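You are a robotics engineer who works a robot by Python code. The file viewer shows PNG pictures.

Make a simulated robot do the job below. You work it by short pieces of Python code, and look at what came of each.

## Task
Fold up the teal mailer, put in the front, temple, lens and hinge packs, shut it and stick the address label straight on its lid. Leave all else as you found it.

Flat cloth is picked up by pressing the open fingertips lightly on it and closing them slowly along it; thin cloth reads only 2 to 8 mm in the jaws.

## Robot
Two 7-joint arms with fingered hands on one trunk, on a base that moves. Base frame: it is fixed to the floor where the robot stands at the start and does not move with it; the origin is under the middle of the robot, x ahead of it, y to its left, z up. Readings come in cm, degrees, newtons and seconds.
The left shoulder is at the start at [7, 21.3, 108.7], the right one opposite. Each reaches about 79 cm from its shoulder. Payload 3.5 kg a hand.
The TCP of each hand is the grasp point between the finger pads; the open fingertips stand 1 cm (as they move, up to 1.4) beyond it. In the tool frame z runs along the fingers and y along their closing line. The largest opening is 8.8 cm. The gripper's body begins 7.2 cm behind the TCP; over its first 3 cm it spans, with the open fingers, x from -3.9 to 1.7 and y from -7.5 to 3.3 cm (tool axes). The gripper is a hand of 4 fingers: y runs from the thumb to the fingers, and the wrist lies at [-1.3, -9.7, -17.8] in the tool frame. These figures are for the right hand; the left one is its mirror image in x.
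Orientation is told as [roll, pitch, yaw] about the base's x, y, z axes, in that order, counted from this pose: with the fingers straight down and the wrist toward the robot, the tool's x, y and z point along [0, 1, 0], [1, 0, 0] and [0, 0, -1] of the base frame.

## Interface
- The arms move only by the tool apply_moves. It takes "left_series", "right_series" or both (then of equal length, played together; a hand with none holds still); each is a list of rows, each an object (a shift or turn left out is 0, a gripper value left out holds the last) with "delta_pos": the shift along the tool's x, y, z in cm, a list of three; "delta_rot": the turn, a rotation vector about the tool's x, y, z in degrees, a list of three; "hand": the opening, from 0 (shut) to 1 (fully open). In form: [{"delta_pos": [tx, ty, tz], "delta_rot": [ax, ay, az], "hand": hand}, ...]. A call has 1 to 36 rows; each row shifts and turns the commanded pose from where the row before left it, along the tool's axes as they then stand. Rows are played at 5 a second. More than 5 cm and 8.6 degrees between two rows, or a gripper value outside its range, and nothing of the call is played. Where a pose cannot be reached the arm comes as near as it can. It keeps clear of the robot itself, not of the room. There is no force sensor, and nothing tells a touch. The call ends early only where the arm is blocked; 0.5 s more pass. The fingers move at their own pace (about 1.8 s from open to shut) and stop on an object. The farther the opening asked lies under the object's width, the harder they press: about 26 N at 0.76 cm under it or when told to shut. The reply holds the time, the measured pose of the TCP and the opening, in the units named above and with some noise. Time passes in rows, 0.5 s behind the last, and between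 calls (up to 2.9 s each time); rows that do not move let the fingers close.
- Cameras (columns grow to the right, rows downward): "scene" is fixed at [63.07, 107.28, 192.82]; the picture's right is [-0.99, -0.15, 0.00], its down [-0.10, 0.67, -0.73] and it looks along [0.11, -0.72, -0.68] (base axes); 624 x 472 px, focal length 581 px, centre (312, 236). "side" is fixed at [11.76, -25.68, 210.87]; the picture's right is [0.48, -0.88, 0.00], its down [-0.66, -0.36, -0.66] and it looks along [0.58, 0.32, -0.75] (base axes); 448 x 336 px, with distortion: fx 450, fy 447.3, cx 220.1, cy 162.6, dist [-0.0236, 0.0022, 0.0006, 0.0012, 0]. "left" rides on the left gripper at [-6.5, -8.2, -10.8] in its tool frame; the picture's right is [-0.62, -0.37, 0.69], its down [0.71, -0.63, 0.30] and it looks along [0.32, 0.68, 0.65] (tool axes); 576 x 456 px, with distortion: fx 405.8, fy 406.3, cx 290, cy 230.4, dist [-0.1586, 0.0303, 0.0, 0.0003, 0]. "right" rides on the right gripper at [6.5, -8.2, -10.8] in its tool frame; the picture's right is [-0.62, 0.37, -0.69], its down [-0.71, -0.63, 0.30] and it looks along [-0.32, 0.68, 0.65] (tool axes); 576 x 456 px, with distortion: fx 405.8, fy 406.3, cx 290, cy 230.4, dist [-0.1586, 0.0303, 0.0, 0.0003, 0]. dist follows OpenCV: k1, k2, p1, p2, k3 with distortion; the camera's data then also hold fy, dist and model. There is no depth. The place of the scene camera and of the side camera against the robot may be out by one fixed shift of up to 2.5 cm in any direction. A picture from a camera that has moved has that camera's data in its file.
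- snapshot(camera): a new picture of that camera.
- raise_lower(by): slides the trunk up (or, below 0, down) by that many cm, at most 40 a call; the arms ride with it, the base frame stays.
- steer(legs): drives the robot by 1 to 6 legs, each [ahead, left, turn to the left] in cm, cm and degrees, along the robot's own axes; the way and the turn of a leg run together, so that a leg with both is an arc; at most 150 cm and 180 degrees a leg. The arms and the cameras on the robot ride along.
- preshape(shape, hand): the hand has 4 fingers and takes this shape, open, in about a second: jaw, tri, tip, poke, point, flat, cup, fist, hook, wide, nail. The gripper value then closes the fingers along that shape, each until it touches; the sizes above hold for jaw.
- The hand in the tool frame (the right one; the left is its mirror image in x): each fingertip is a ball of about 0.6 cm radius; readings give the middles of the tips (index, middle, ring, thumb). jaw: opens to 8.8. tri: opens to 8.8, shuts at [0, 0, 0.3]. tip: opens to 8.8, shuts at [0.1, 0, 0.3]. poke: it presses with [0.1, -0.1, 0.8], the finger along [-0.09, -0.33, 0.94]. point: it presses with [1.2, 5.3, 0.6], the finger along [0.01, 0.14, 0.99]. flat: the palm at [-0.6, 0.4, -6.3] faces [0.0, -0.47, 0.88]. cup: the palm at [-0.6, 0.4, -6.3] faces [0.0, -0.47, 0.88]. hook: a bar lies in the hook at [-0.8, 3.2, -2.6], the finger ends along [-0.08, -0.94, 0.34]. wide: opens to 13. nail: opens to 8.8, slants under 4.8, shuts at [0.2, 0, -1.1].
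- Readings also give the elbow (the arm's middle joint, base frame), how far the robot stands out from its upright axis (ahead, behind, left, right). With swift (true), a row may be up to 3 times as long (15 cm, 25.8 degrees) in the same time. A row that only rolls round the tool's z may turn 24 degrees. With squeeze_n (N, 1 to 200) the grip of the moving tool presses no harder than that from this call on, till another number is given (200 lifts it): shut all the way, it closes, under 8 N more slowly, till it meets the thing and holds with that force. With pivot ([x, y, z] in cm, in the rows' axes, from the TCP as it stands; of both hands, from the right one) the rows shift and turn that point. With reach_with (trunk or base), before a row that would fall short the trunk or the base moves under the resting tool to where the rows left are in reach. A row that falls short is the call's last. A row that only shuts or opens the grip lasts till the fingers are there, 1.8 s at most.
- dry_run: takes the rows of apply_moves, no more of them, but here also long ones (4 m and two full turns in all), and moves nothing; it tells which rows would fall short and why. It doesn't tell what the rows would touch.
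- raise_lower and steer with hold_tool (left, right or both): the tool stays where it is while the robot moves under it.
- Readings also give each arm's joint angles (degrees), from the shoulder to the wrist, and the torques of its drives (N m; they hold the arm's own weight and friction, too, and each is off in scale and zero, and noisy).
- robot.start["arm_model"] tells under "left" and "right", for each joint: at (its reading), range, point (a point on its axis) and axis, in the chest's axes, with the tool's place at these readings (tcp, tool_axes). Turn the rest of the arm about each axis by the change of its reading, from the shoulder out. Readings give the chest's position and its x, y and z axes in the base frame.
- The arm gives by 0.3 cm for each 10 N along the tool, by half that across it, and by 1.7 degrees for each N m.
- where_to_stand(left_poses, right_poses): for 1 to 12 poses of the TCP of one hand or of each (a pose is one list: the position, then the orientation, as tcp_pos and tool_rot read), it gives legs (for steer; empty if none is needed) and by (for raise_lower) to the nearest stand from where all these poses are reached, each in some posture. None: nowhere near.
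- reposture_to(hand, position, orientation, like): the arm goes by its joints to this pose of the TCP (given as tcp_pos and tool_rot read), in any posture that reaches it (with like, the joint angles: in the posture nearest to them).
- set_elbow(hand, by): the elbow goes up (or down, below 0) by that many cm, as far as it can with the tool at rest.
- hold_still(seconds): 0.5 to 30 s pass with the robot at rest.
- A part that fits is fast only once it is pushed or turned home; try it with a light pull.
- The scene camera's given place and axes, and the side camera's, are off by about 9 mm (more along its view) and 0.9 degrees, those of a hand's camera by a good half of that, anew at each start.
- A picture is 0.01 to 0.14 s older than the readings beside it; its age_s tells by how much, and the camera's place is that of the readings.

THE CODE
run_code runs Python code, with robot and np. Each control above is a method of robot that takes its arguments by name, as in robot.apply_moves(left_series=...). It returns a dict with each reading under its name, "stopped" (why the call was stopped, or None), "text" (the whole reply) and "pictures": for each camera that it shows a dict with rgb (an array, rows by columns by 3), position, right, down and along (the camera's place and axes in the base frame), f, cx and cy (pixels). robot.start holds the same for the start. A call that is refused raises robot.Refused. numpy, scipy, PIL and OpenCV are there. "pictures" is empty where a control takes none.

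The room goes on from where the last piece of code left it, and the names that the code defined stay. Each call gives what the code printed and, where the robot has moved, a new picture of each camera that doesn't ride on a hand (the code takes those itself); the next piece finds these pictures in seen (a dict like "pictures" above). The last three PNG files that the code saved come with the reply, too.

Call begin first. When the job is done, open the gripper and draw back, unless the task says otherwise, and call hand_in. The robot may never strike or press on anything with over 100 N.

Request:
begin()

```text
The code runs in /workdir/runs/start0.
clock: 0.0
left_tcp_pos: [49.34, 27.04, 98.81]
left_tool_rot: [0.0, 0.0, 0.0]
left_grip_width: 8.75
left_shape: jaw
left_fingertips: [[-0.48, 4.94, 0.18], [0.92, 5.04, 0.27], [2.31, 4.97, -0.06], [-0.01, -4.96, 0.11]]
left_joint angles: [163.7, 1.4, -15.6, 120.8, -11.7, -6.6, -9.2]
left_joint torques: [7.42, -1.67, 0.53, -3.09, -0.25, 0.62, 0.13]
left_elbow: [17.72, 22.83, 136.11]
right_tcp_pos: [45.1, -12.95, 103.42]
right_tool_rot: [-0.1, -0.1, 0.0]
right_grip_width: 8.76
right_shape: jaw
right_fingertips: [[0.44, 4.95, 0.25], [-0.93, 5.0, 0.34], [-2.32, 4.88, 0.03], [0.01, -5.04, 0.07]]
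right_joint angles: [169.9, 13.8, 31.2, 126.1, 32.1, -12.2, 6.1]
right_joint torques: [7.17, 0.62, 1.38, -4.3, 0.05, 0.44, -0.08]
right_elbow: [14.32, -26.85, 136.71]
trunk travel left (down, up): [-65.0, 19.0]
robot x, y, heading: [0.52, -0.0, 0.2]
stands out: [55.7, 26.5, 32.5, 33.5]
chest position: [0.24, -0.08, 108.75]
chest axes: [[1.0, 0.0, -0.0024], [0.0, 1.0, -0.0002], [0.0024, 0.0002, 1.0]]
at 0 s; pictures: scene, side
```

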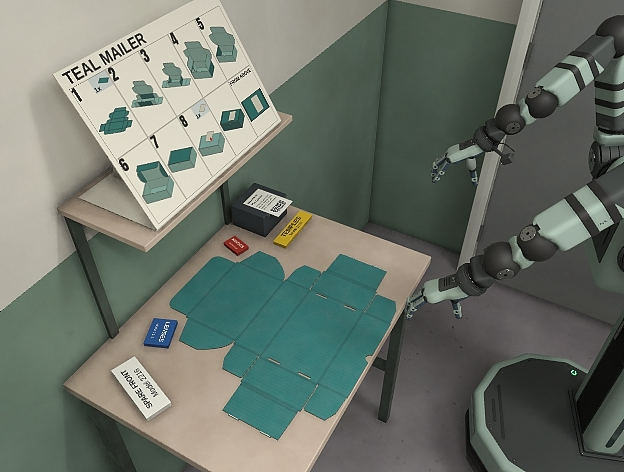

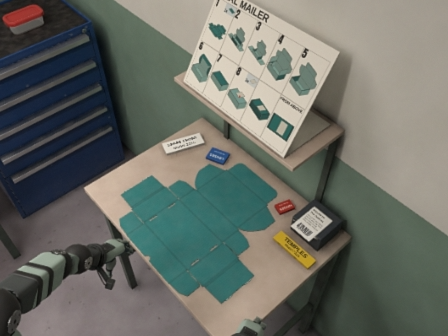

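```python
import numpy as np, cv2
from PIL import Image
print(robot.start.keys())
P=robot.start['pictures']
for k,v in P.items():
    print(k,{a:b for a,b in v.items() if a!='rgb'})
def save(name,img,s=1,box=None):
    if box: img=img[box[1]:box[3],box[0]:box[2]]
    img=cv2.resize(np.ascontiguousarray(img),None,fx=s,fy=s,interpolation=cv2.INTER_CUBIC)
    Image.fromarray(img).save(name)
save('a.png',P['scene']['rgb'],5,(40,0,300,240))
save('b.png',P['scene']['rgb'],3.5,(60,170,440,472))
l=robot.snapshot(camera='left'); r=robot.snapshot(camera='right')
print(l.keys())
save('c.png',np.hstack([l['pictures']['left']['rgb'],r['pictures']['right']['rgb']]),1.3)
print(robot.start['arm_model'])
```

```text
dict_keys(['stopped', 'text', 'clock', 'left_tcp_pos', 'left_tool_rot', 'left_grip_width', 'left_shape', 'left_fingertips', 'left_joint angles', 'left_joint torques', 'left_elbow', 'right_tcp_pos', 'right_tool_rot', 'right_grip_width', 'right_shape', 'right_fingertips', 'right_joint angles', 'right_joint torques', 'right_elbow', 'trunk travel left (down, up)', 'robot x, y, heading', 'stands out', 'chest position', 'chest axes', 'pictures', 'arm_model'])
scene {'position': array([ 63.07, 107.28, 192.82]), 'right': array([-0.9883, -0.1525,  0.    ]), 'down': array([-0.1038,  0.6724, -0.7328]), 'along': array([ 0.1118, -0.7243, -0.6804]), 'f': 581.3, 'cx': 312.0, 'cy': 236.0, 'age_s': 0.043}
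right {'position': array([ 36.95,  -6.54, 114.34]), 'right': array([ 0.3695, -0.6199,  0.6923]), 'down': array([-0.6296, -0.7149, -0.3041]), 'along': array([ 0.6834, -0.3235, -0.6544]), 'f': 405.8, 'cx': 290.0, 'cy': 230.4, 'fy': 406.3, 'dist': array([-0.1586,  0.0303,  0.    ,  0.0003,  0.    ]), 'model': 'radial', 'age_s': 0.028}
left {'position': array([ 41.05,  20.35, 109.8 ]), 'right': array([-0.3683, -0.6196, -0.6931]), 'down': array([-0.6291,  0.7151, -0.3049]), 'along': array([ 0.6846,  0.3237, -0.6531]), 'f': 405.8, 'cx': 290.0, 'cy': 230.4, 'fy': 406.3, 'dist': array([-0.1586,  0.0303,  0.    ,  0.0003,  0.    ]), 'model': 'radial', 'age_s': 0.023}
side {'position': array([ 11.76, -25.68, 210.87]), 'right': array([ 0.4803, -0.8771,  0.    ]), 'down': array([-0.6596, -0.3612, -0.6592]), 'along': array([ 0.5782,  0.3166, -0.752 ]), 'f': 450.0, 'cx': 220.1, 'cy': 162.6, 'fy': 447.3, 'dist': array([-0.0236,  0.0022,  0.0006,  0.0012,  0.    ]), 'model': 'radial', 'age_s': 0.017}
dict_keys(['stopped', 'text', 'taken', 'pictures'])
{'left': {'at': [163.74, 1.38, -15.6, 120.84, -11.72, -6.57, -9.18], 'range': [[-66.0, 170.0], [-23.0, 147.0], [-147.0, 147.0], [2.0, 144.0], [-84.0, 84.0], [-115.0, 115.0], [-172.0, 172.0]], 'point': [[6.74, 14.52, 0.04], [6.74, 21.26, 0.04], [9.2, 21.48, 8.54], [17.6, 22.74, 27.59], [34.08, 28.05, 13.45], [39.07, 28.18, 8.22], [42.4, 28.18, 3.84]], 'axis': [[0.0, -1.0, -0.0002], [-0.9607, -0.0001, 0.2777], [-0.2776, -0.0238, -0.9604], [-0.2648, 0.9629, 0.0526], [0.7118, 0.1583, 0.6843], [0.1271, -0.9872, 0.0962], [-0.6048, -0.0003, 0.7963]], 'slides': [False, False, False, False, False, False, False], 'tcp': [48.83, 26.93, -9.52], 'tool_axes': [[0.0, 1.0, 0.0003], [1.0, 0.0, 0.0038], [0.0038, 0.0003, -1.0]]}, 'right': {'at': [169.86, 13.82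, 31.23, 126.13, 32.07, -12.24, 6.11], 'range': [[-66.0, 170.0], [-23.0, 147.0], [-147.0, 147.0], [2.0, 144.0], [-84.0, 84.0], [-115.0, 115.0], [-172.0, 172.0]], 'point': [[6.74, -14.56, 0.03], [6.74, -21.31, 0.03], [8.23, -23.43, 8.49], [14.22, -26.91, 28.17], [29.34, -14.48, 17.39], [34.83, -14.31, 12.68], [38.15, -14.31, 8.3]], 'axis': [[0.0, -1.0, -0.0002], [0.9848, 0.0, -0.1737], [0.1687, -0.2391, 0.9562], [-0.475, 0.8303, 0.2914], [-0.6455, -0.1037, -0.7567], [0.085, -0.9943, 0.0637], [0.605, 0.0007, -0.7962]], 'slides': [False, False, False, False, False, False, False], 'tcp': [44.58, -13.04, -5.06], 'tool_axes': [[-0.0003, 1.0, 0.0007], [1.0, 0.0003, 0.004], [0.004, 0.0007, -1.0]]}}
at 0 s; pictures: a.png, b.png, c.png
```

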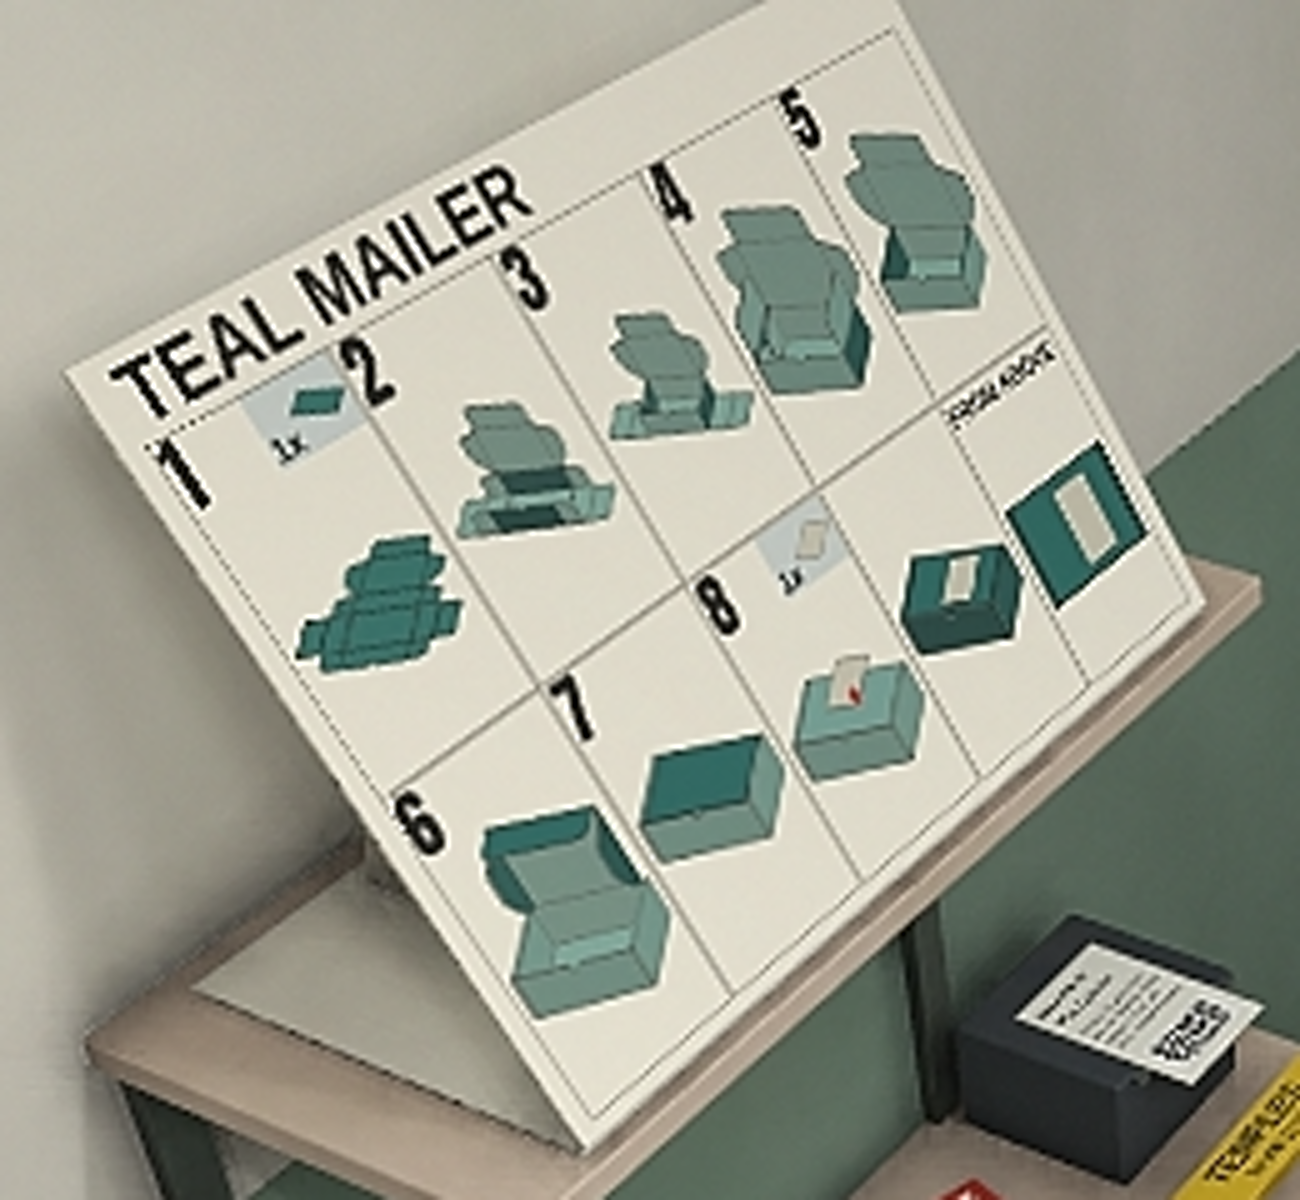

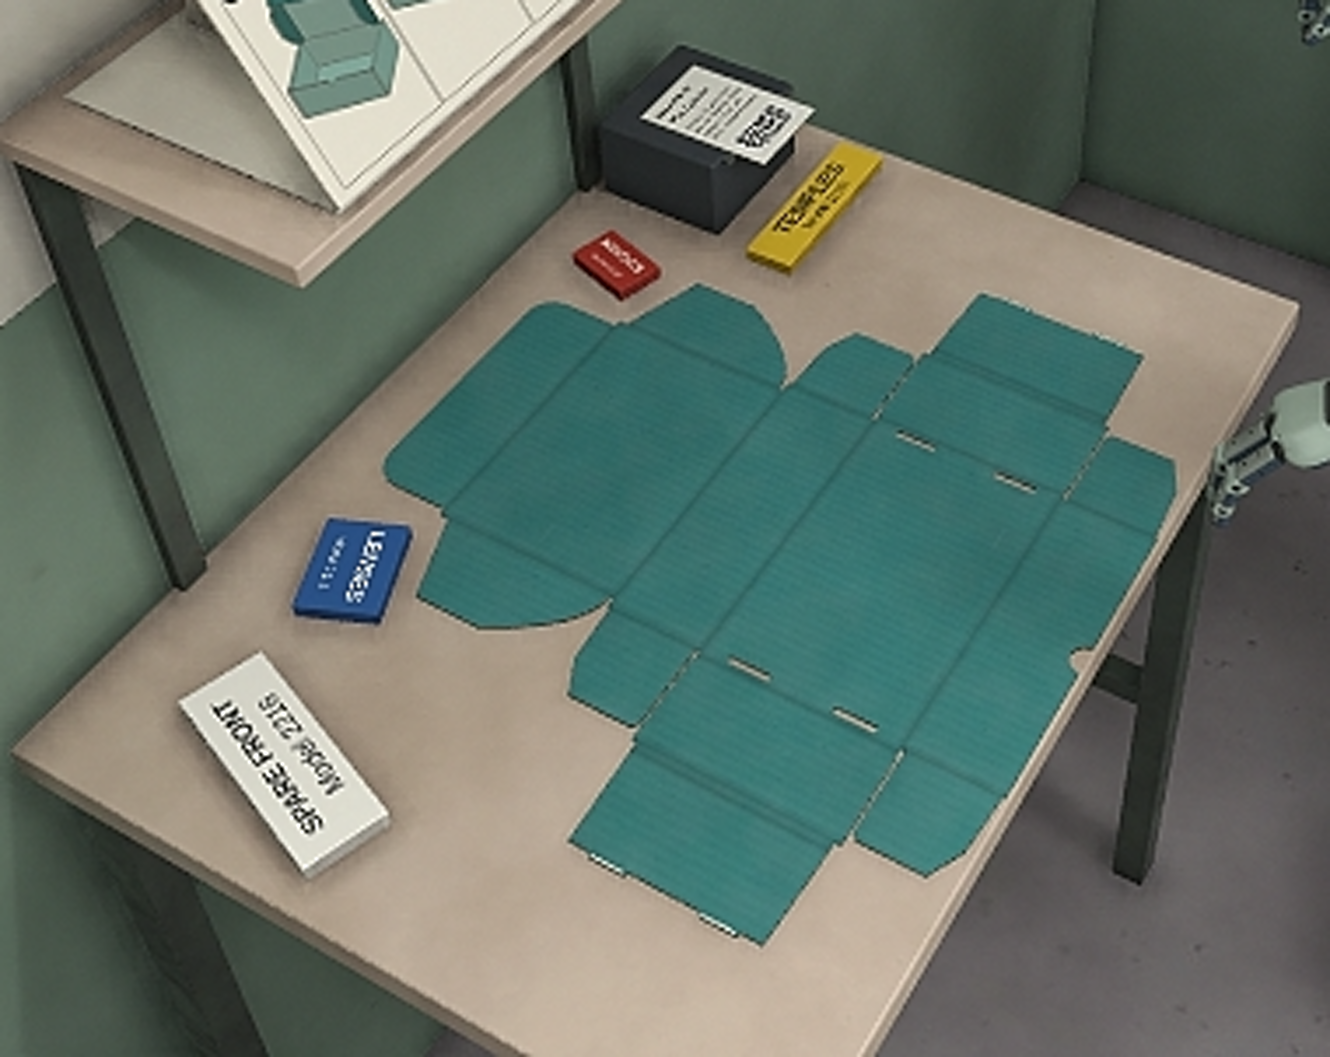

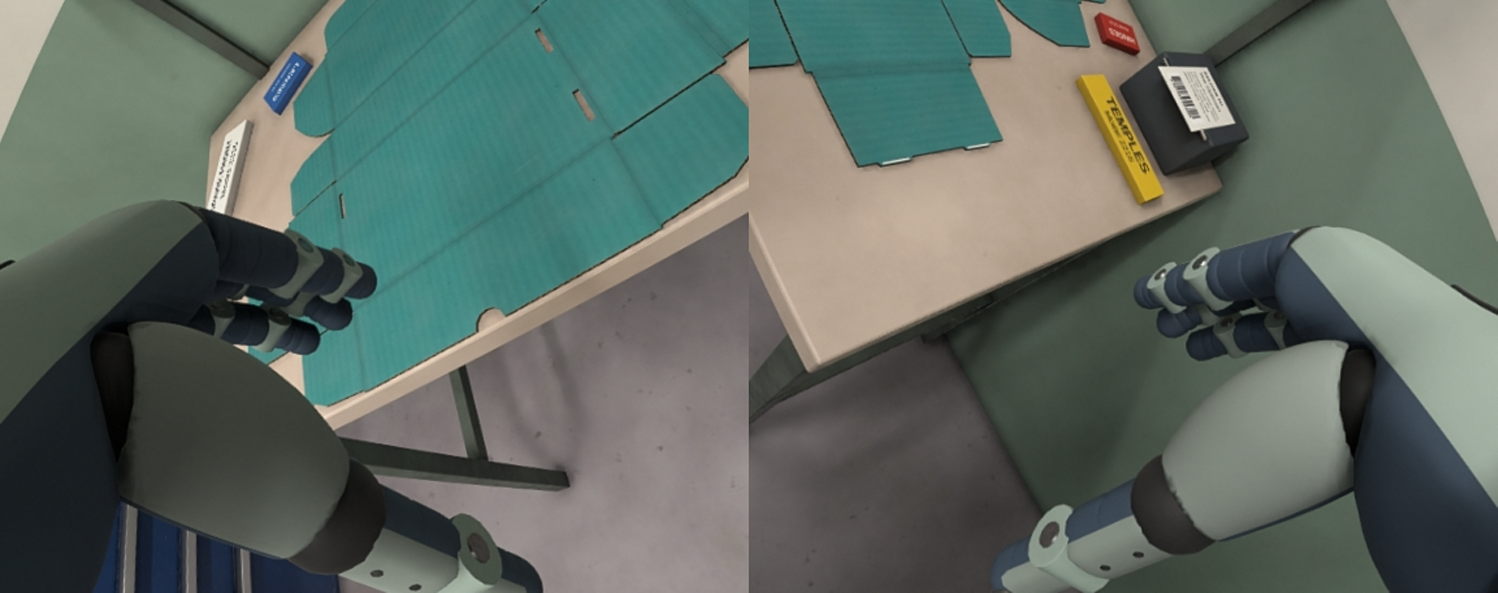

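```python
from scipy.spatial.transform import Rotation as Rot
def ray(c,u,v):
    f=c['f'];fy=c.get('fy',f)
    K=np.array([[f,0,c['cx']],[0,fy,c['cy']],[0,0,1.]])
    d=c.get('dist',None)
    if d is not None:
        x,y=cv2.undistortPointsIter(np.array([[[u,v]]],float),K,np.array(d,float),None,None,(3,50,1e-9))[0,0]
    else: x,y=(u-c['cx'])/f,(v-c['cy'])/fy
    r=x*c['right']+y*c['down']+c['along']
    return np.array(c['position'],float),r/np.linalg.norm(r)
def onz(c,u,v,z):
    o,d=ray(c,u,v); return o+d*(z-o[2])/d[2]
def proj(c,p):
    p=np.atleast_2d(np.array(p,float))-c['position']
    z=p@c['along'];x=p@c['right']/z;y=p@c['down']/z
    d=c.get('dist',None)
    if d is not None:
        r2=x*x+y*y;k=1+d[0]*r2+d[1]*r2*r2
        x,y=x*k+2*d[2]*x*y+d[3]*(r2+2*x*x),y*k+d[2]*(r2+2*y*y)+2*d[3]*x*y
    return np.squeeze(np.stack([c['f']*x+c['cx'],c.get('fy',c['f'])*y+c['cy']],1))
def tri(*obs):
    A=np.zeros((3,3));b=np.zeros(3);rs=[]
    for c,u,v in obs:
        o,d=ray(c,u,v);M=np.eye(3)-np.outer(d,d);A+=M;b+=M@o;rs.append((o,d))
    p=np.linalg.solve(A,b)
    return p.round(2),[round(float(np.linalg.norm(np.cross(p-o,d))),2) for o,d in rs]
np.set_printoptions(precision=2,suppress=True,linewidth=160)
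S0,D0,L0,R0=P['scene'],P['side'],l['pictures']['left'],r['pictures']['right']
def sb(u,v): return (60+(u+.5)/3.5-.5,170+(v+.5)/3.5-.5)
print(tri((S0,*sb(980,293)),(R0,1002/1.3-576,140/1.3)))
print(tri((S0,*sb(1143,355)),(R0,860/1.3-576,166/1.3)))
print(tri((S0,*sb(1298,303)),(R0,817/1.3-576,364/1.3)))
print(tri((S0,*sb(1015,483)),(L0,584/1.3,104/1.3)))
print(tri((S0,*sb(915,440)),(L0,544/1.3,41/1.3)))
print(tri((S0,*sb(749,670)),(L0,343/1.3,206/1.3)))
save('a.png',D0['rgb'],4.5,(70,100,370,336))
save('b.png',D0['rgb'],7,(170,0,350,170))
```

```text
(array([72.58, -4.64, 81.94]), [0.36, 0.36])
(array([59.69,  0.09, 82.1 ]), [0.3, 0.3])
(array([48.08, -7.58, 81.8 ]), [0.39, 0.39])
(array([68.12, 13.04, 81.27]), [0.03, 0.03])
(array([75.69, 10.36, 81.48]), [0.08, 0.08])
(array([83.3 , 32.18, 81.67]), [0.44, 0.44])
at 0 s; pictures: a.png, b.png
```

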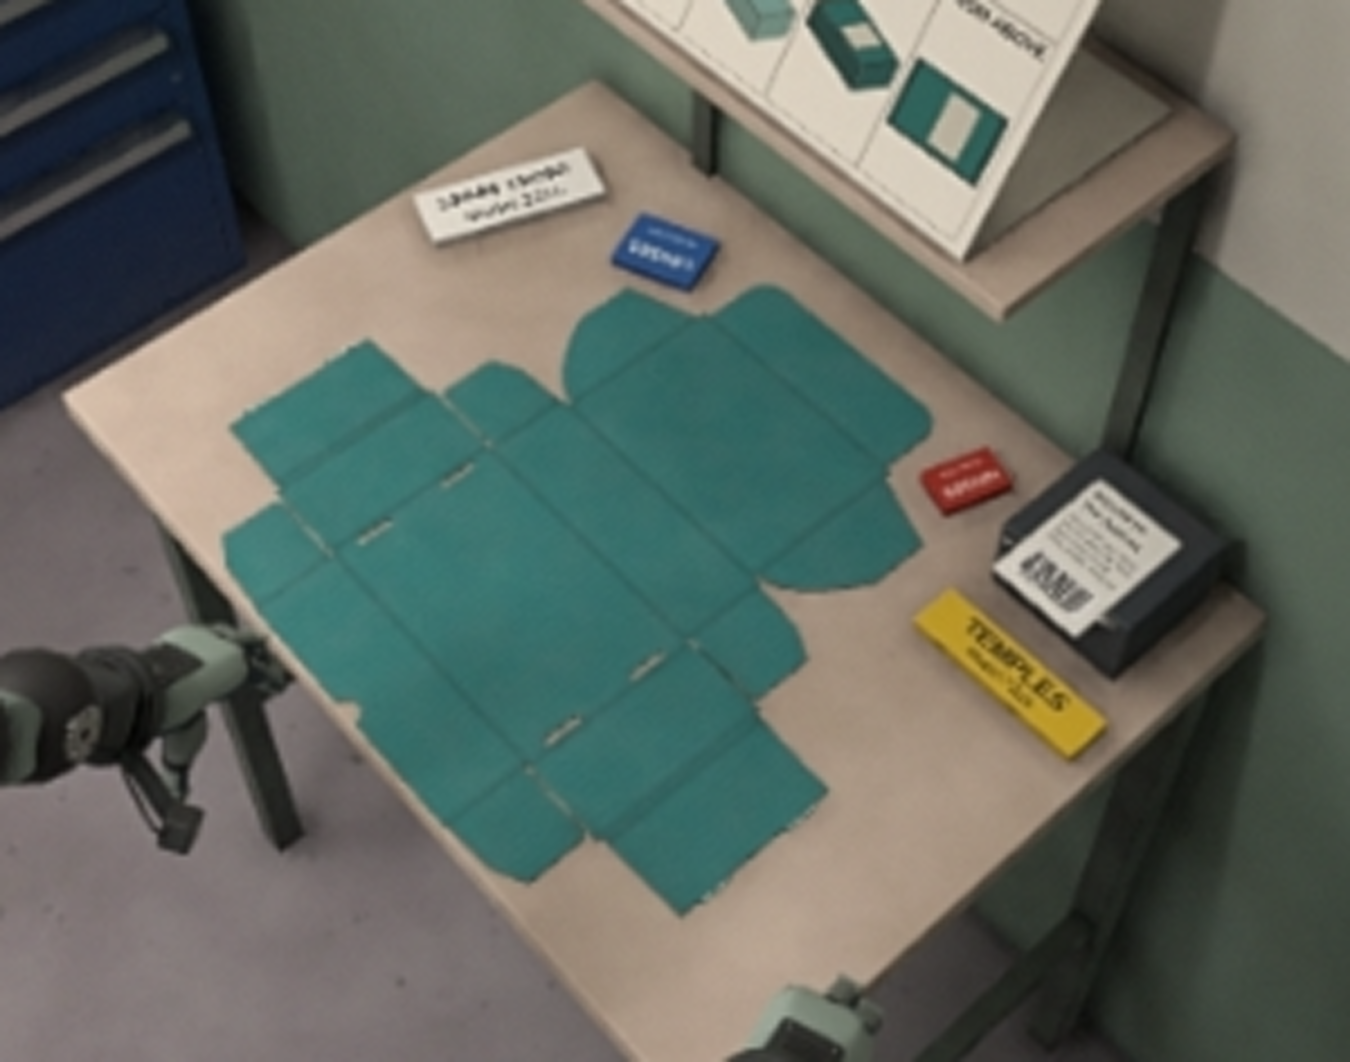

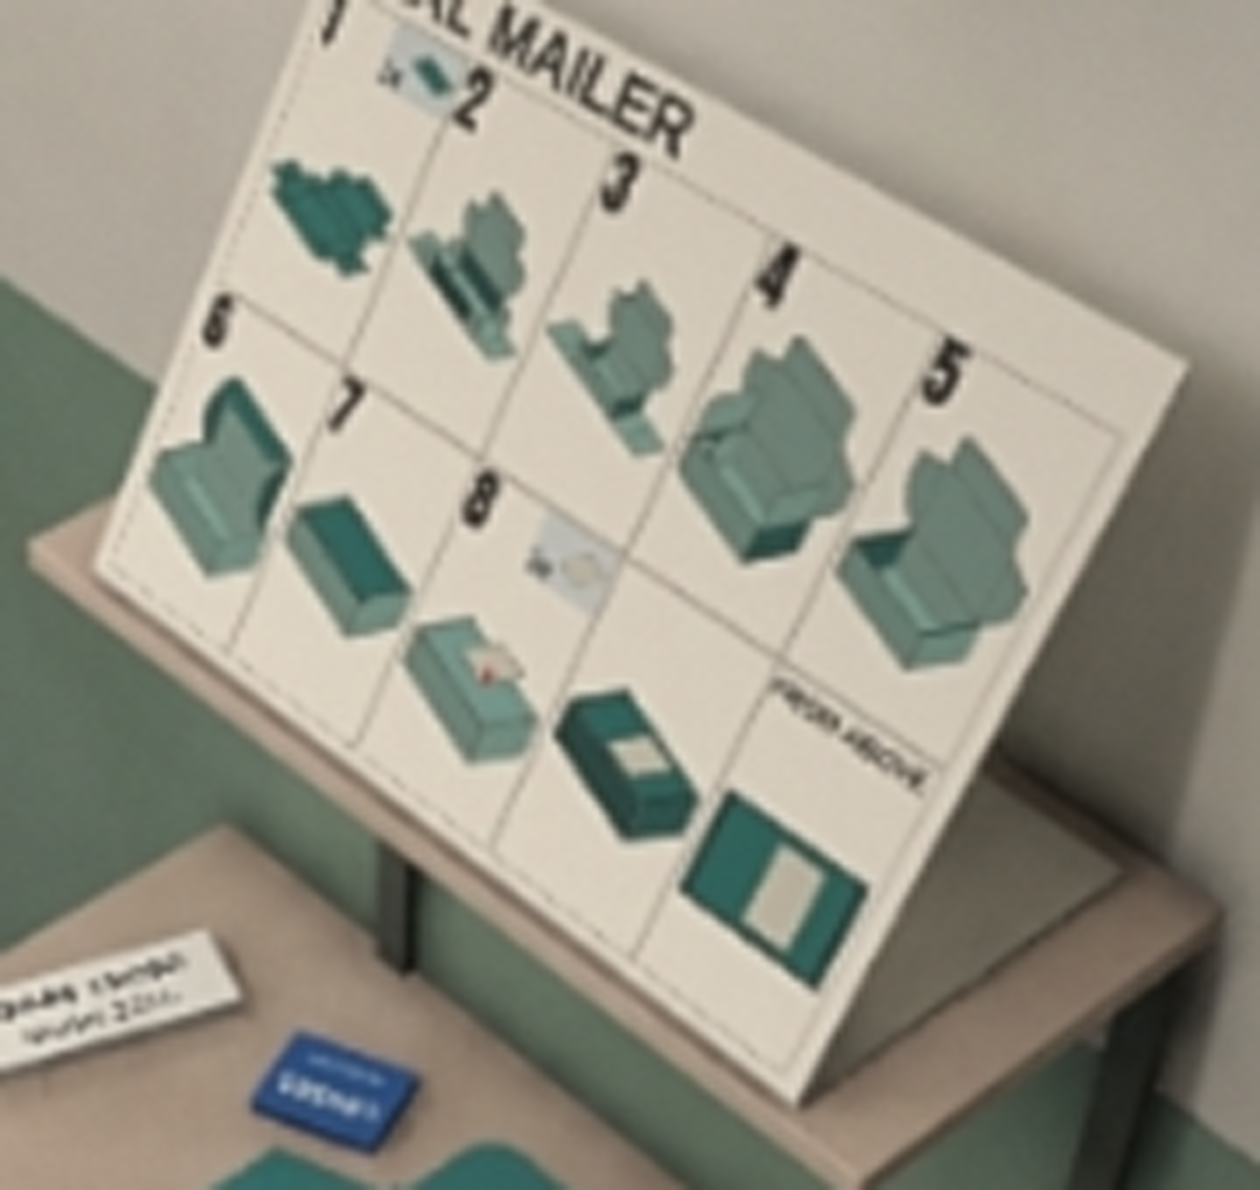

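```python
def ortho(c,z,org,ang,xr,yr,s=12,grid=5):
    # picture: up = +a (ahead), left = +b ; frame origin org, angle ang
    a=np.radians(ang);ea=np.array([np.cos(a),np.sin(a),0]);eb=np.array([-np.sin(a),np.cos(a),0])
    A=np.arange(xr[1],xr[0],-1/s);B=np.arange(yr[1],yr[0],-1/s)
    BB,AA=np.meshgrid(B,A)
    pts=np.array([org[0],org[1],z])+AA[...,None]*ea+BB[...,None]*eb
    uv=proj(c,pts.reshape(-1,3)).reshape(len(A),len(B),2).astype(np.float32)
    dz=(pts-c['position'])@c['along']
    rr=np.linalg.norm(pts-c['position'],axis=2)
    uv[dz/rr<0.55]=-10
    im=cv2.remap(c['rgb'],uv[...,0],uv[...,1],cv2.INTER_CUBIC)
    if grid:
        ov=im.copy()
        for x in range(int(np.ceil(xr[0]/grid))*grid,int(xr[1])+1,grid):
            v=int(round((xr[1]-x)*s));cv2.line(ov,(0,v),(im.shape[1],v),(255,255,0),1);cv2.putText(im,str(x),(2,v-2),0,.45,(255,0,0),1);cv2.putText(ov,str(x),(2,v-2),0,.45,(255,0,0),1)
        for y in range(int(np.ceil(yr[0]/grid))*grid,int(yr[1])+1,grid):
            u=int(round((yr[1]-y)*s));cv2.line(ov,(u,0),(u,im.shape[0]),(255,255,0),1);cv2.putText(im,str(y),(u+2,12),0,.45,(255,0,0),1);cv2.putText(ov,str(y),(u+2,12),0,.45,(255,0,0),1)
        im=cv2.addWeighted(im,.72,ov,.28,0)
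    return im
Z=81.5
for n,uv in dict(fr=(1298,303),bl=(14,752),fedge=(862,1050),base_fr=(1066,497),base_br=(877,416),base_bl=(697,653),base_fl=(900,750)).items(): print(n,onz(S0,*sb(*uv),Z))
save('a.png',ortho(S0,Z,(75,23),-20,(-25,45),(-50,50),14))
save('b.png',ortho(D0,Z,(75,23),-20,(-25,45),(-50,50),14))
```

```text
fr [48.36 -8.16 81.5 ]
bl [128.19  44.75  81.5 ]
fedge [72.25 55.62 81.5 ]
base_fr [64.44 13.93 81.5 ]
base_br [78.79  8.41 81.5 ]
base_bl [87.26 30.84 81.5 ]
base_fl [72.99 36.08 81.5 ]
at 0 s; pictures: a.png, b.png
```

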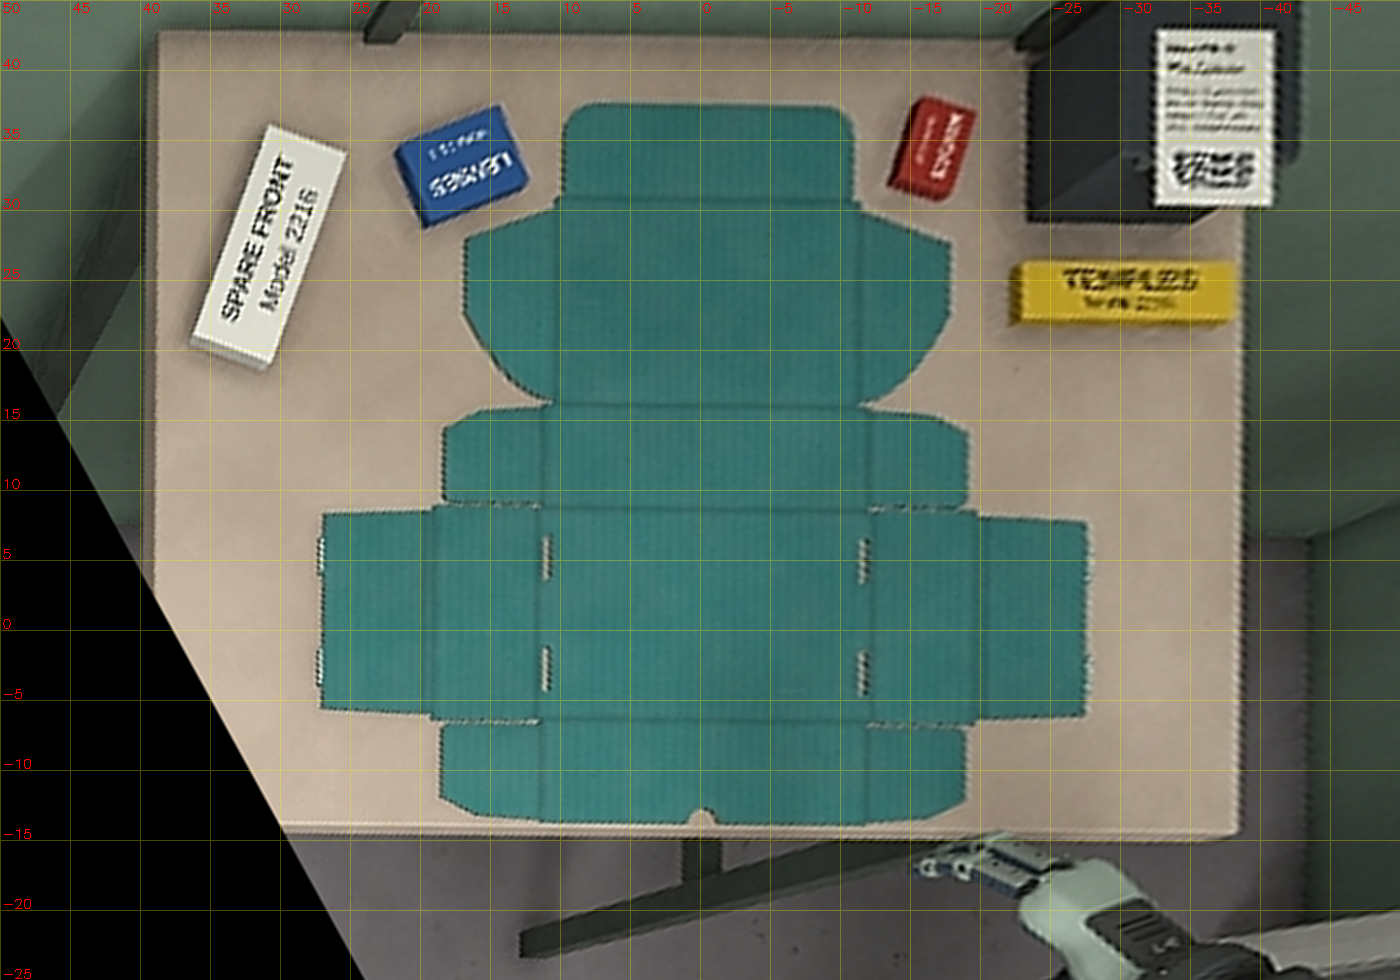

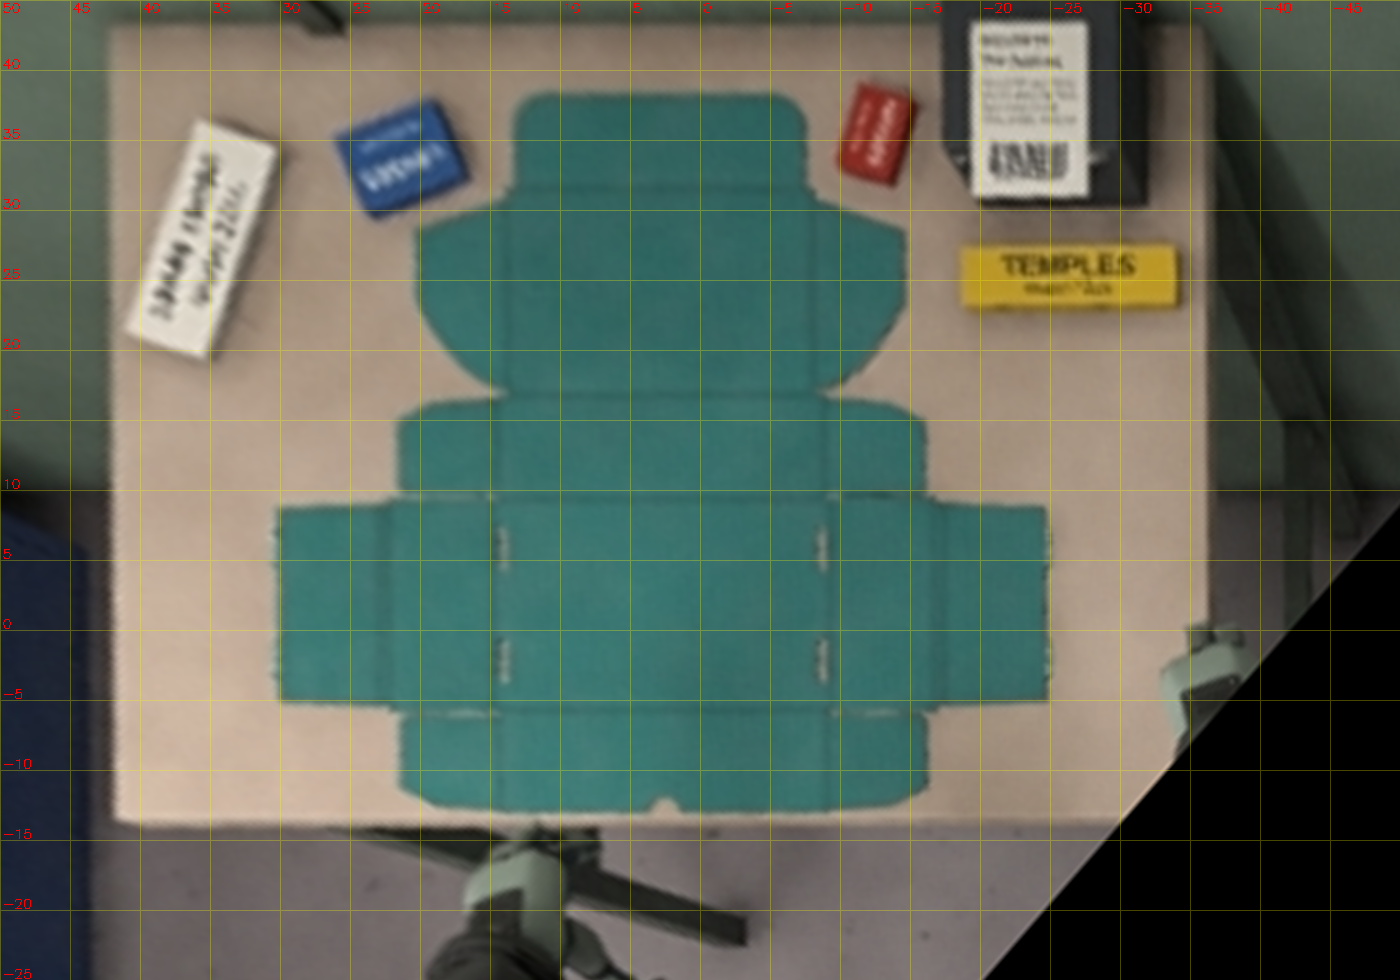

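```python
ORG=np.array([75.,23.,0]);ANG=-20.3
def Rz(a): return Rot.from_euler('z',a,degrees=True).as_matrix()
def Rx(a): return Rot.from_euler('x',a,degrees=True).as_matrix()
def Ry(a): return Rot.from_euler('y',a,degrees=True).as_matrix()
def toT(p): return (np.array(p,float)-ORG)@Rz(ANG)
def toW(p): return np.array(p,float)@Rz(ANG).T+ORG
def db(u,v): return (70+(u+.5)/4.5-.5,100+(v+.5)/4.5-.5)
print('leg FR floor',toT(onz(S0,*sb(1130,880),0)))
print('leg FL floor',toT(onz(D0,*db(285,845),0)))
print('L foot',toT(onz(L0,568/1.3,488/1.3,0)))
for n,a,b in [('shelf FR',(291,117),db(1003,305)),('shelf BR',None,None)]:
    if a: p,e=tri((S0,*a),(D0,*b));print(n,toT(p),e)
p,e=tri((S0,147,246),(D0,175,78));print('shelf FL',toT(p),e)
for uv in [(467,440),(470,395),(500,358),(560,358)]: print('base',onz(S0,*uv,25))
print(robot.start['text'])
save('a.png',S0['rgb'],3.5,(300,150,624,472))
```

```text
leg FR floor [ -9.86 -32.75   0.  ]
leg FL floor [-9.15 37.41  0.  ]
L foot [-12.96  32.9    0.  ]
shelf FR [ 20.13 -23.27 123.25] [0.63, 0.63]
shelf FL [ 19.83  25.57 123.56] [0.34, 0.34]
base [29.39 12.59 25.  ]
base [27.78 -3.57 25.  ]
base [ 16.88 -19.96  25.  ]
base [ -3.64 -23.13  25.  ]
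clock: 0.0
left_tcp_pos: [49.34, 27.04, 98.81]
left_tool_rot: [0.0, 0.0, 0.0]
left_grip_width: 8.75
left_shape: jaw
left_fingertips: [[-0.48, 4.94, 0.18], [0.92, 5.04, 0.27], [2.31, 4.97, -0.06], [-0.01, -4.96, 0.11]]
left_joint angles: [163.7, 1.4, -15.6, 120.8, -11.7, -6.6, -9.2]
left_joint torques: [7.42, -1.67, 0.53, -3.09, -0.25, 0.62, 0.13]
left_elbow: [17.72, 22.83, 136.11]
right_tcp_pos: [45.1, -12.95, 103.42]
right_tool_rot: [-0.1, -0.1, 0.0]
right_grip_width: 8.76
right_shape: jaw
right_fingertips: [[0.44, 4.95, 0.25], [-0.93, 5.0, 0.34], [-2.32, 4.88, 0.03], [0.01, -5.04, 0.07]]
right_joint angles: [169.9, 13.8, 31.2, 126.1, 32.1, -12.2, 6.1]
right_joint torques: [7.17, 0.62, 1.38, -4.3, 0.05, 0.44, -0.08]
right_elbow: [14.32, -26.85, 136.71]
trunk travel left (down, up): [-65.0, 19.0]
robot x, y, heading: [0.52, -0.0, 0.2]
stands out: [55.7, 26.5, 32.5, 33.5]
chest position: [0.24, -0.08, 108.75]
chest axes: [[1.0, 0.0, -0.0024], [0.0, 1.0, -0.0002], [0.0024, 0.0002, 1.0]]
at 0 s; pictures: a.png
```

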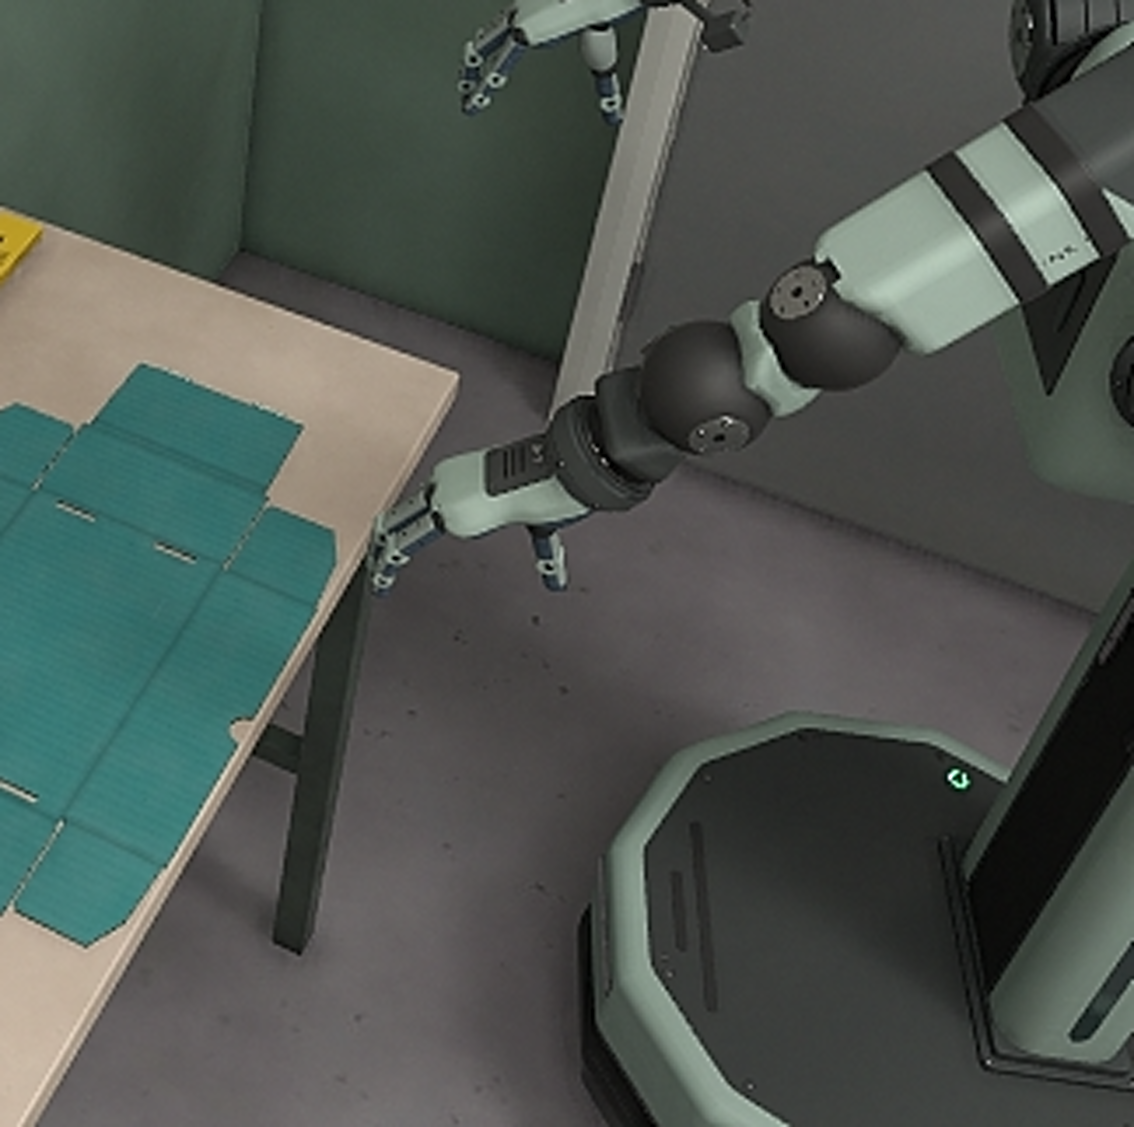

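```python
print('cab',toT(onz(D0,20,215,0)),toT(onz(D0,125,158,0)))
R0m=np.array([[0,1,0],[1,0,0],[0,0,-1.]]).T
def ori(roll=0,pitch=0,yaw=0): return Rz(yaw)@Ry(pitch)@Rx(roll)@R0m
def rpy(R): return Rot.from_matrix(R@R0m.T).as_euler('xyz',degrees=True)
last=robot.start
CMD={}
def meas(h,rep=None):
    rep=rep or last
    return toT(rep[h+'_tcp_pos']),Rz(-ANG)@ori(*rep[h+'_tool_rot'])
def sync(h=None):
    for k in ([h] if h else ['left','right']): CMD[k]=meas(k)
def upd(rep):
    global last
    last=rep
    if rep.get('stopped'): print('STOPPED:',rep['stopped'])
    return rep
def st(hs=('left','right')):
    for h in hs:
        p,R=meas(h);c=CMD.get(h)
        s=f"{h[0]}: p={p} rpy={rpy(R).round(1)} w={last[h+'_grip_width']} {last[h+'_shape']}"
        if c: s+=f" err={p-c[0]} rerr={np.degrees(Rot.from_matrix(R@c[1].T).as_rotvec()).round(1)}"
        print(s,'q=',np.round(last[h+'_joint angles']).astype(int),'elb',toT(last[h+'_elbow']).round(0))
upd(robot.raise_lower(by=10))
upd(robot.steer(legs=[[0,0,-20.5]]))
x,y,hd=last['robot x, y, heading'];print(x,y,hd)
d=(toW([-55,0,0])-np.array([x,y,0]))@Rz(hd)
upd(robot.steer(legs=[[0,d[1],0],[d[0],0,0]]))
x,y,hd=last['robot x, y, heading'];print(toT([x,y,0]),hd)
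sync();st()
print(last['text'])
```

```text
cab [-33.13 116.51   0.  ] [ 36.17 114.15   0.  ]
0.06 -0.17 -21.1
[-55.52  -0.67   0.  ] -20.9
l: p=[ -5.49  25.81 108.84] rpy=[ 0.   0.1 -0.7] w=8.75 jaw err=[0. 0. 0.] rerr=[0. 0. 0.] q= [164   1 -16 121 -12  -7  -9] elb [-37.  22. 146.]
r: p=[-10.2  -14.08 113.35] rpy=[ 0.1  0.3 -0.6] w=8.76 jaw err=[0. 0. 0.] rerr=[0. 0. 0.] q= [170  14  32 126  32 -13   6] elb [-41. -28. 147.]
clock: 7.8
left_tcp_pos: [78.8, 49.11, 108.84]
left_tool_rot: [0.0, 0.1, -21.0]
left_grip_width: 8.75
left_shape: jaw
left_fingertips: [[-0.48, 4.94, 0.18], [0.92, 5.04, 0.27], [2.31, 4.97, -0.06], [-0.01, -4.96, 0.11]]
left_joint angles: [164.1, 1.2, -15.7, 120.9, -11.9, -6.9, -9.1]
left_joint torques: [7.37, -2.11, 0.3, -2.68, -0.28, 0.68, 0.09]
left_elbow: [47.62, 56.53, 146.44]
right_tcp_pos: [60.55, 13.33, 113.35]
right_tool_rot: [0.1, 0.3, -20.9]
right_grip_width: 8.76
right_shape: jaw
right_fingertips: [[0.44, 4.95, 0.25], [-0.93, 5.0, 0.34], [-2.32, 4.88, 0.03], [0.01, -5.04, 0.07]]
right_joint angles: [170.2, 14.0, 31.5, 126.1, 32.3, -12.7, 6.0]
right_joint torques: [7.42, 0.62, 1.69, -4.05, 0.16, 0.44, -0.02]
right_elbow: [26.55, 11.25, 146.56]
trunk travel left (down, up): [-74.8, 9.2]
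robot x, y, heading: [22.7, 41.63, -20.9]
stands out: [55.8, 26.5, 32.5, 33.6]
chest position: [23.52, 41.54, 118.46]
chest axes: [[0.9333, -0.359, -0.0038], [0.359, 0.9333, -0.0004], [0.0037, -0.001, 1.0]]
at 8 s; pictures: scene, side
```

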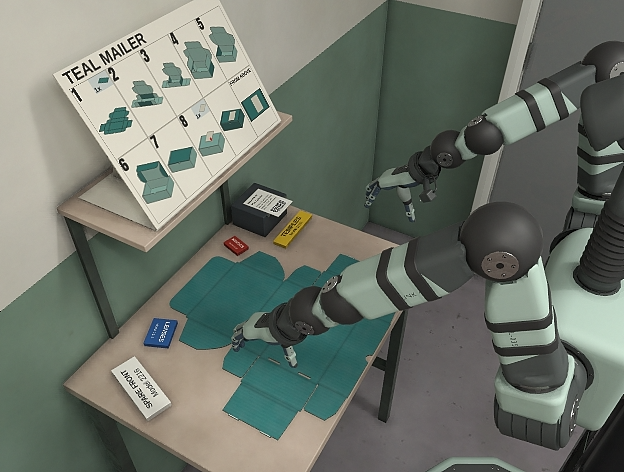

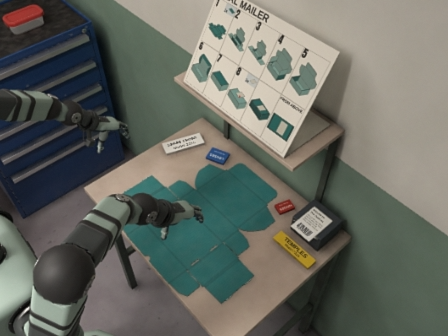

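```python
HAND={'left':1.0,'right':1.0}
def rv(R): return np.degrees(Rot.from_matrix(R).as_rotvec())
def Rv(v): return Rot.from_rotvec(np.radians(v)).as_matrix()
def nsteps(p0,R0,p1,R1,v,w): return max(1,int(np.ceil(max(np.linalg.norm(p1-p0)/v,np.linalg.norm(rv(R0.T@R1))/w)-1e-6)))
def play(seq,dry=False,**kw):
    # seq: dict hand -> list of (p,R,hand or None), all equal length; absolute, T frame
    n=len(next(iter(seq.values())))
    out=None
    for i0 in range(0,n,36):
        args={};end={}
        for h,L in seq.items():
            p,R=CMD[h];rows=[]
            for (q,Q,g) in L[i0:i0+36]:
                row={'delta_pos':[float(x) for x in R.T@(q-p)],'delta_rot':[float(x) for x in rv(R.T@Q)]}
                if g is not None: row['hand']=float(np.clip(g,0,1))
                rows.append(row);p,R=q,Q
            args[h+'_series']=rows;end[h]=(np.array(p),R)
        if dry: return robot.dry_run(**args)
        out=upd(robot.apply_moves(**args,**kw))
        for h in seq:
            gs=[x[2] for x in seq[h][i0:i0+36] if x[2] is not None]
            if gs: HAND[h]=gs[-1]
        if out.get('stopped') or 'short' in out['text']:
            print(out['text'][:600]);
            for h in seq: sync(h)
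            raise RuntimeError('stopped')
        CMD.update(end)
    return out
def go(left=None,right=None,v=3.0,w=7.0,dry=False,**kw):
    # each: waypoint (p,R,g) or list of them; None entries keep
    W={}
    for h,x in (('left',left),('right',right)):
        if x is None: continue
        W[h]=list(x) if isinstance(x,list) else [x]
    m=max(len(x) for x in W.values())
    cur={h:(CMD[h][0],CMD[h][1],HAND[h]) for h in W};seq={h:[] for h in W}
    for i in range(m):
        tg={}
        for h in W:
            x=W[h][i] if i<len(W[h]) else (None,)
            x=tuple(x)+(None,)*(3-len(x))
            tg[h]=(cur[h][0] if x[0] is None else np.array(x[0],float),cur[h][1] if x[1] is None else x[1],x[2])
        n=max(nsteps(cur[h][0],cur[h][1],tg[h][0],tg[h][1],v,w) for h in W)
        for h in W:
            p0,R0_,g0=cur[h];p1,R1,g1=tg[h];r=rv(R0_.T@R1)
            for k in range(1,n+1):
                t=k/n
                seq[h].append((p0+(p1-p0)*t,R0_@Rv(r*t),None if g1 is None else g0+(g1-g0)*t))
            cur[h]=(p1,R1,g0 if g1 is None else g1)
    return play(seq,dry=dry,**kw)
def grip(h,g,**kw): return play({h:[(CMD[h][0],CMD[h][1],g)]},**kw)
def shape(h,s):
    upd(robot.preshape(shape=s,hand=h));HAND[h]=1.0
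def tips(h):
    p,R=meas(h);return p+np.array(last[h+'_fingertips'])@R.T
def camT(c):
    c=dict(c);M=Rz(ANG)
    c['position']=toT(c['position'])
    for k in('right','down','along'): c[k]=np.array(c[k])@M
    return c
CORR={}
def fixcam(c,name):
    c=camT(c)
    if name in CORR:
        x=CORR[name];A=np.stack([c['right'],c['down'],c['along']],1)
        c['position']=c['position']+A@x[:3];A=A@Rv(x[3:6])
        c['right'],c['down'],c['along']=A.T
    return c
RAW=[]
def snap(name):
    c=robot.snapshot(camera=name)['pictures'][name];RAW.append((name,c));k=fixcam(c,name);k['id']=len(RAW)-1;return k
AM=robot.start['arm_model']
def fk(h,q):
    m=AM[h];Rm=np.eye(3);t=np.zeros(3);pts=[];axs=[]
    for a0,pt,ax,qi in zip(m['at'],m['point'],m['axis'],q):
        pt=np.array(pt);ax=np.array(ax)/np.linalg.norm(ax)
        pts.append(Rm@pt+t);axs.append(Rm@ax)
        Q=Rv(ax*(qi-a0));t=t+Rm@(pt-Q@pt);Rm=Rm@Q
    return Rm@np.array(m['tcp'])+t,Rm@np.array(m['tool_axes']).T,np.array(pts),np.array(axs)
def chest(): return toT(last['chest position']),Rz(-ANG)@np.array(last['chest axes']).T
c,C=chest();p,R,pts,_=fk('left',last['left_joint angles']);print(c+C@p,meas('left')[0],np.array(last['chest axes']))
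go(left=([0,16,108],ori(0,0,0)),right=([0,-16,108],ori(0,0,0)))
st()
cl,cr=snap('left'),snap('right')
save('a.png',np.hstack([cl['rgb'],cr['rgb']]),1.5)
```

```text
[ -5.65  25.78 108.95] [ -5.49  25.81 108.84] [[ 0.93 -0.36 -0.  ]
 [ 0.36  0.93 -0.  ]
 [ 0.   -0.    1.  ]]
l: p=[ -0.18  15.92 108.1 ] rpy=[-0.1  0.1 -0.4] w=8.75 jaw err=[-0.18 -0.08  0.1 ] rerr=[-0.1  0.1 -0.4] q= [156  -9  -2 110  -6  -9   8] elb [-34.  16. 144.]
r: p=[ -0.21 -16.1  108.15] rpy=[-0.2 -0.3 -0.2] w=8.76 jaw err=[-0.21 -0.1   0.15] rerr=[-0.2 -0.3 -0.2] q= [150  13  28 107  30  -7  -6] elb [-31. -27. 142.]
at 9 s; pictures: scene, side, a.png
```

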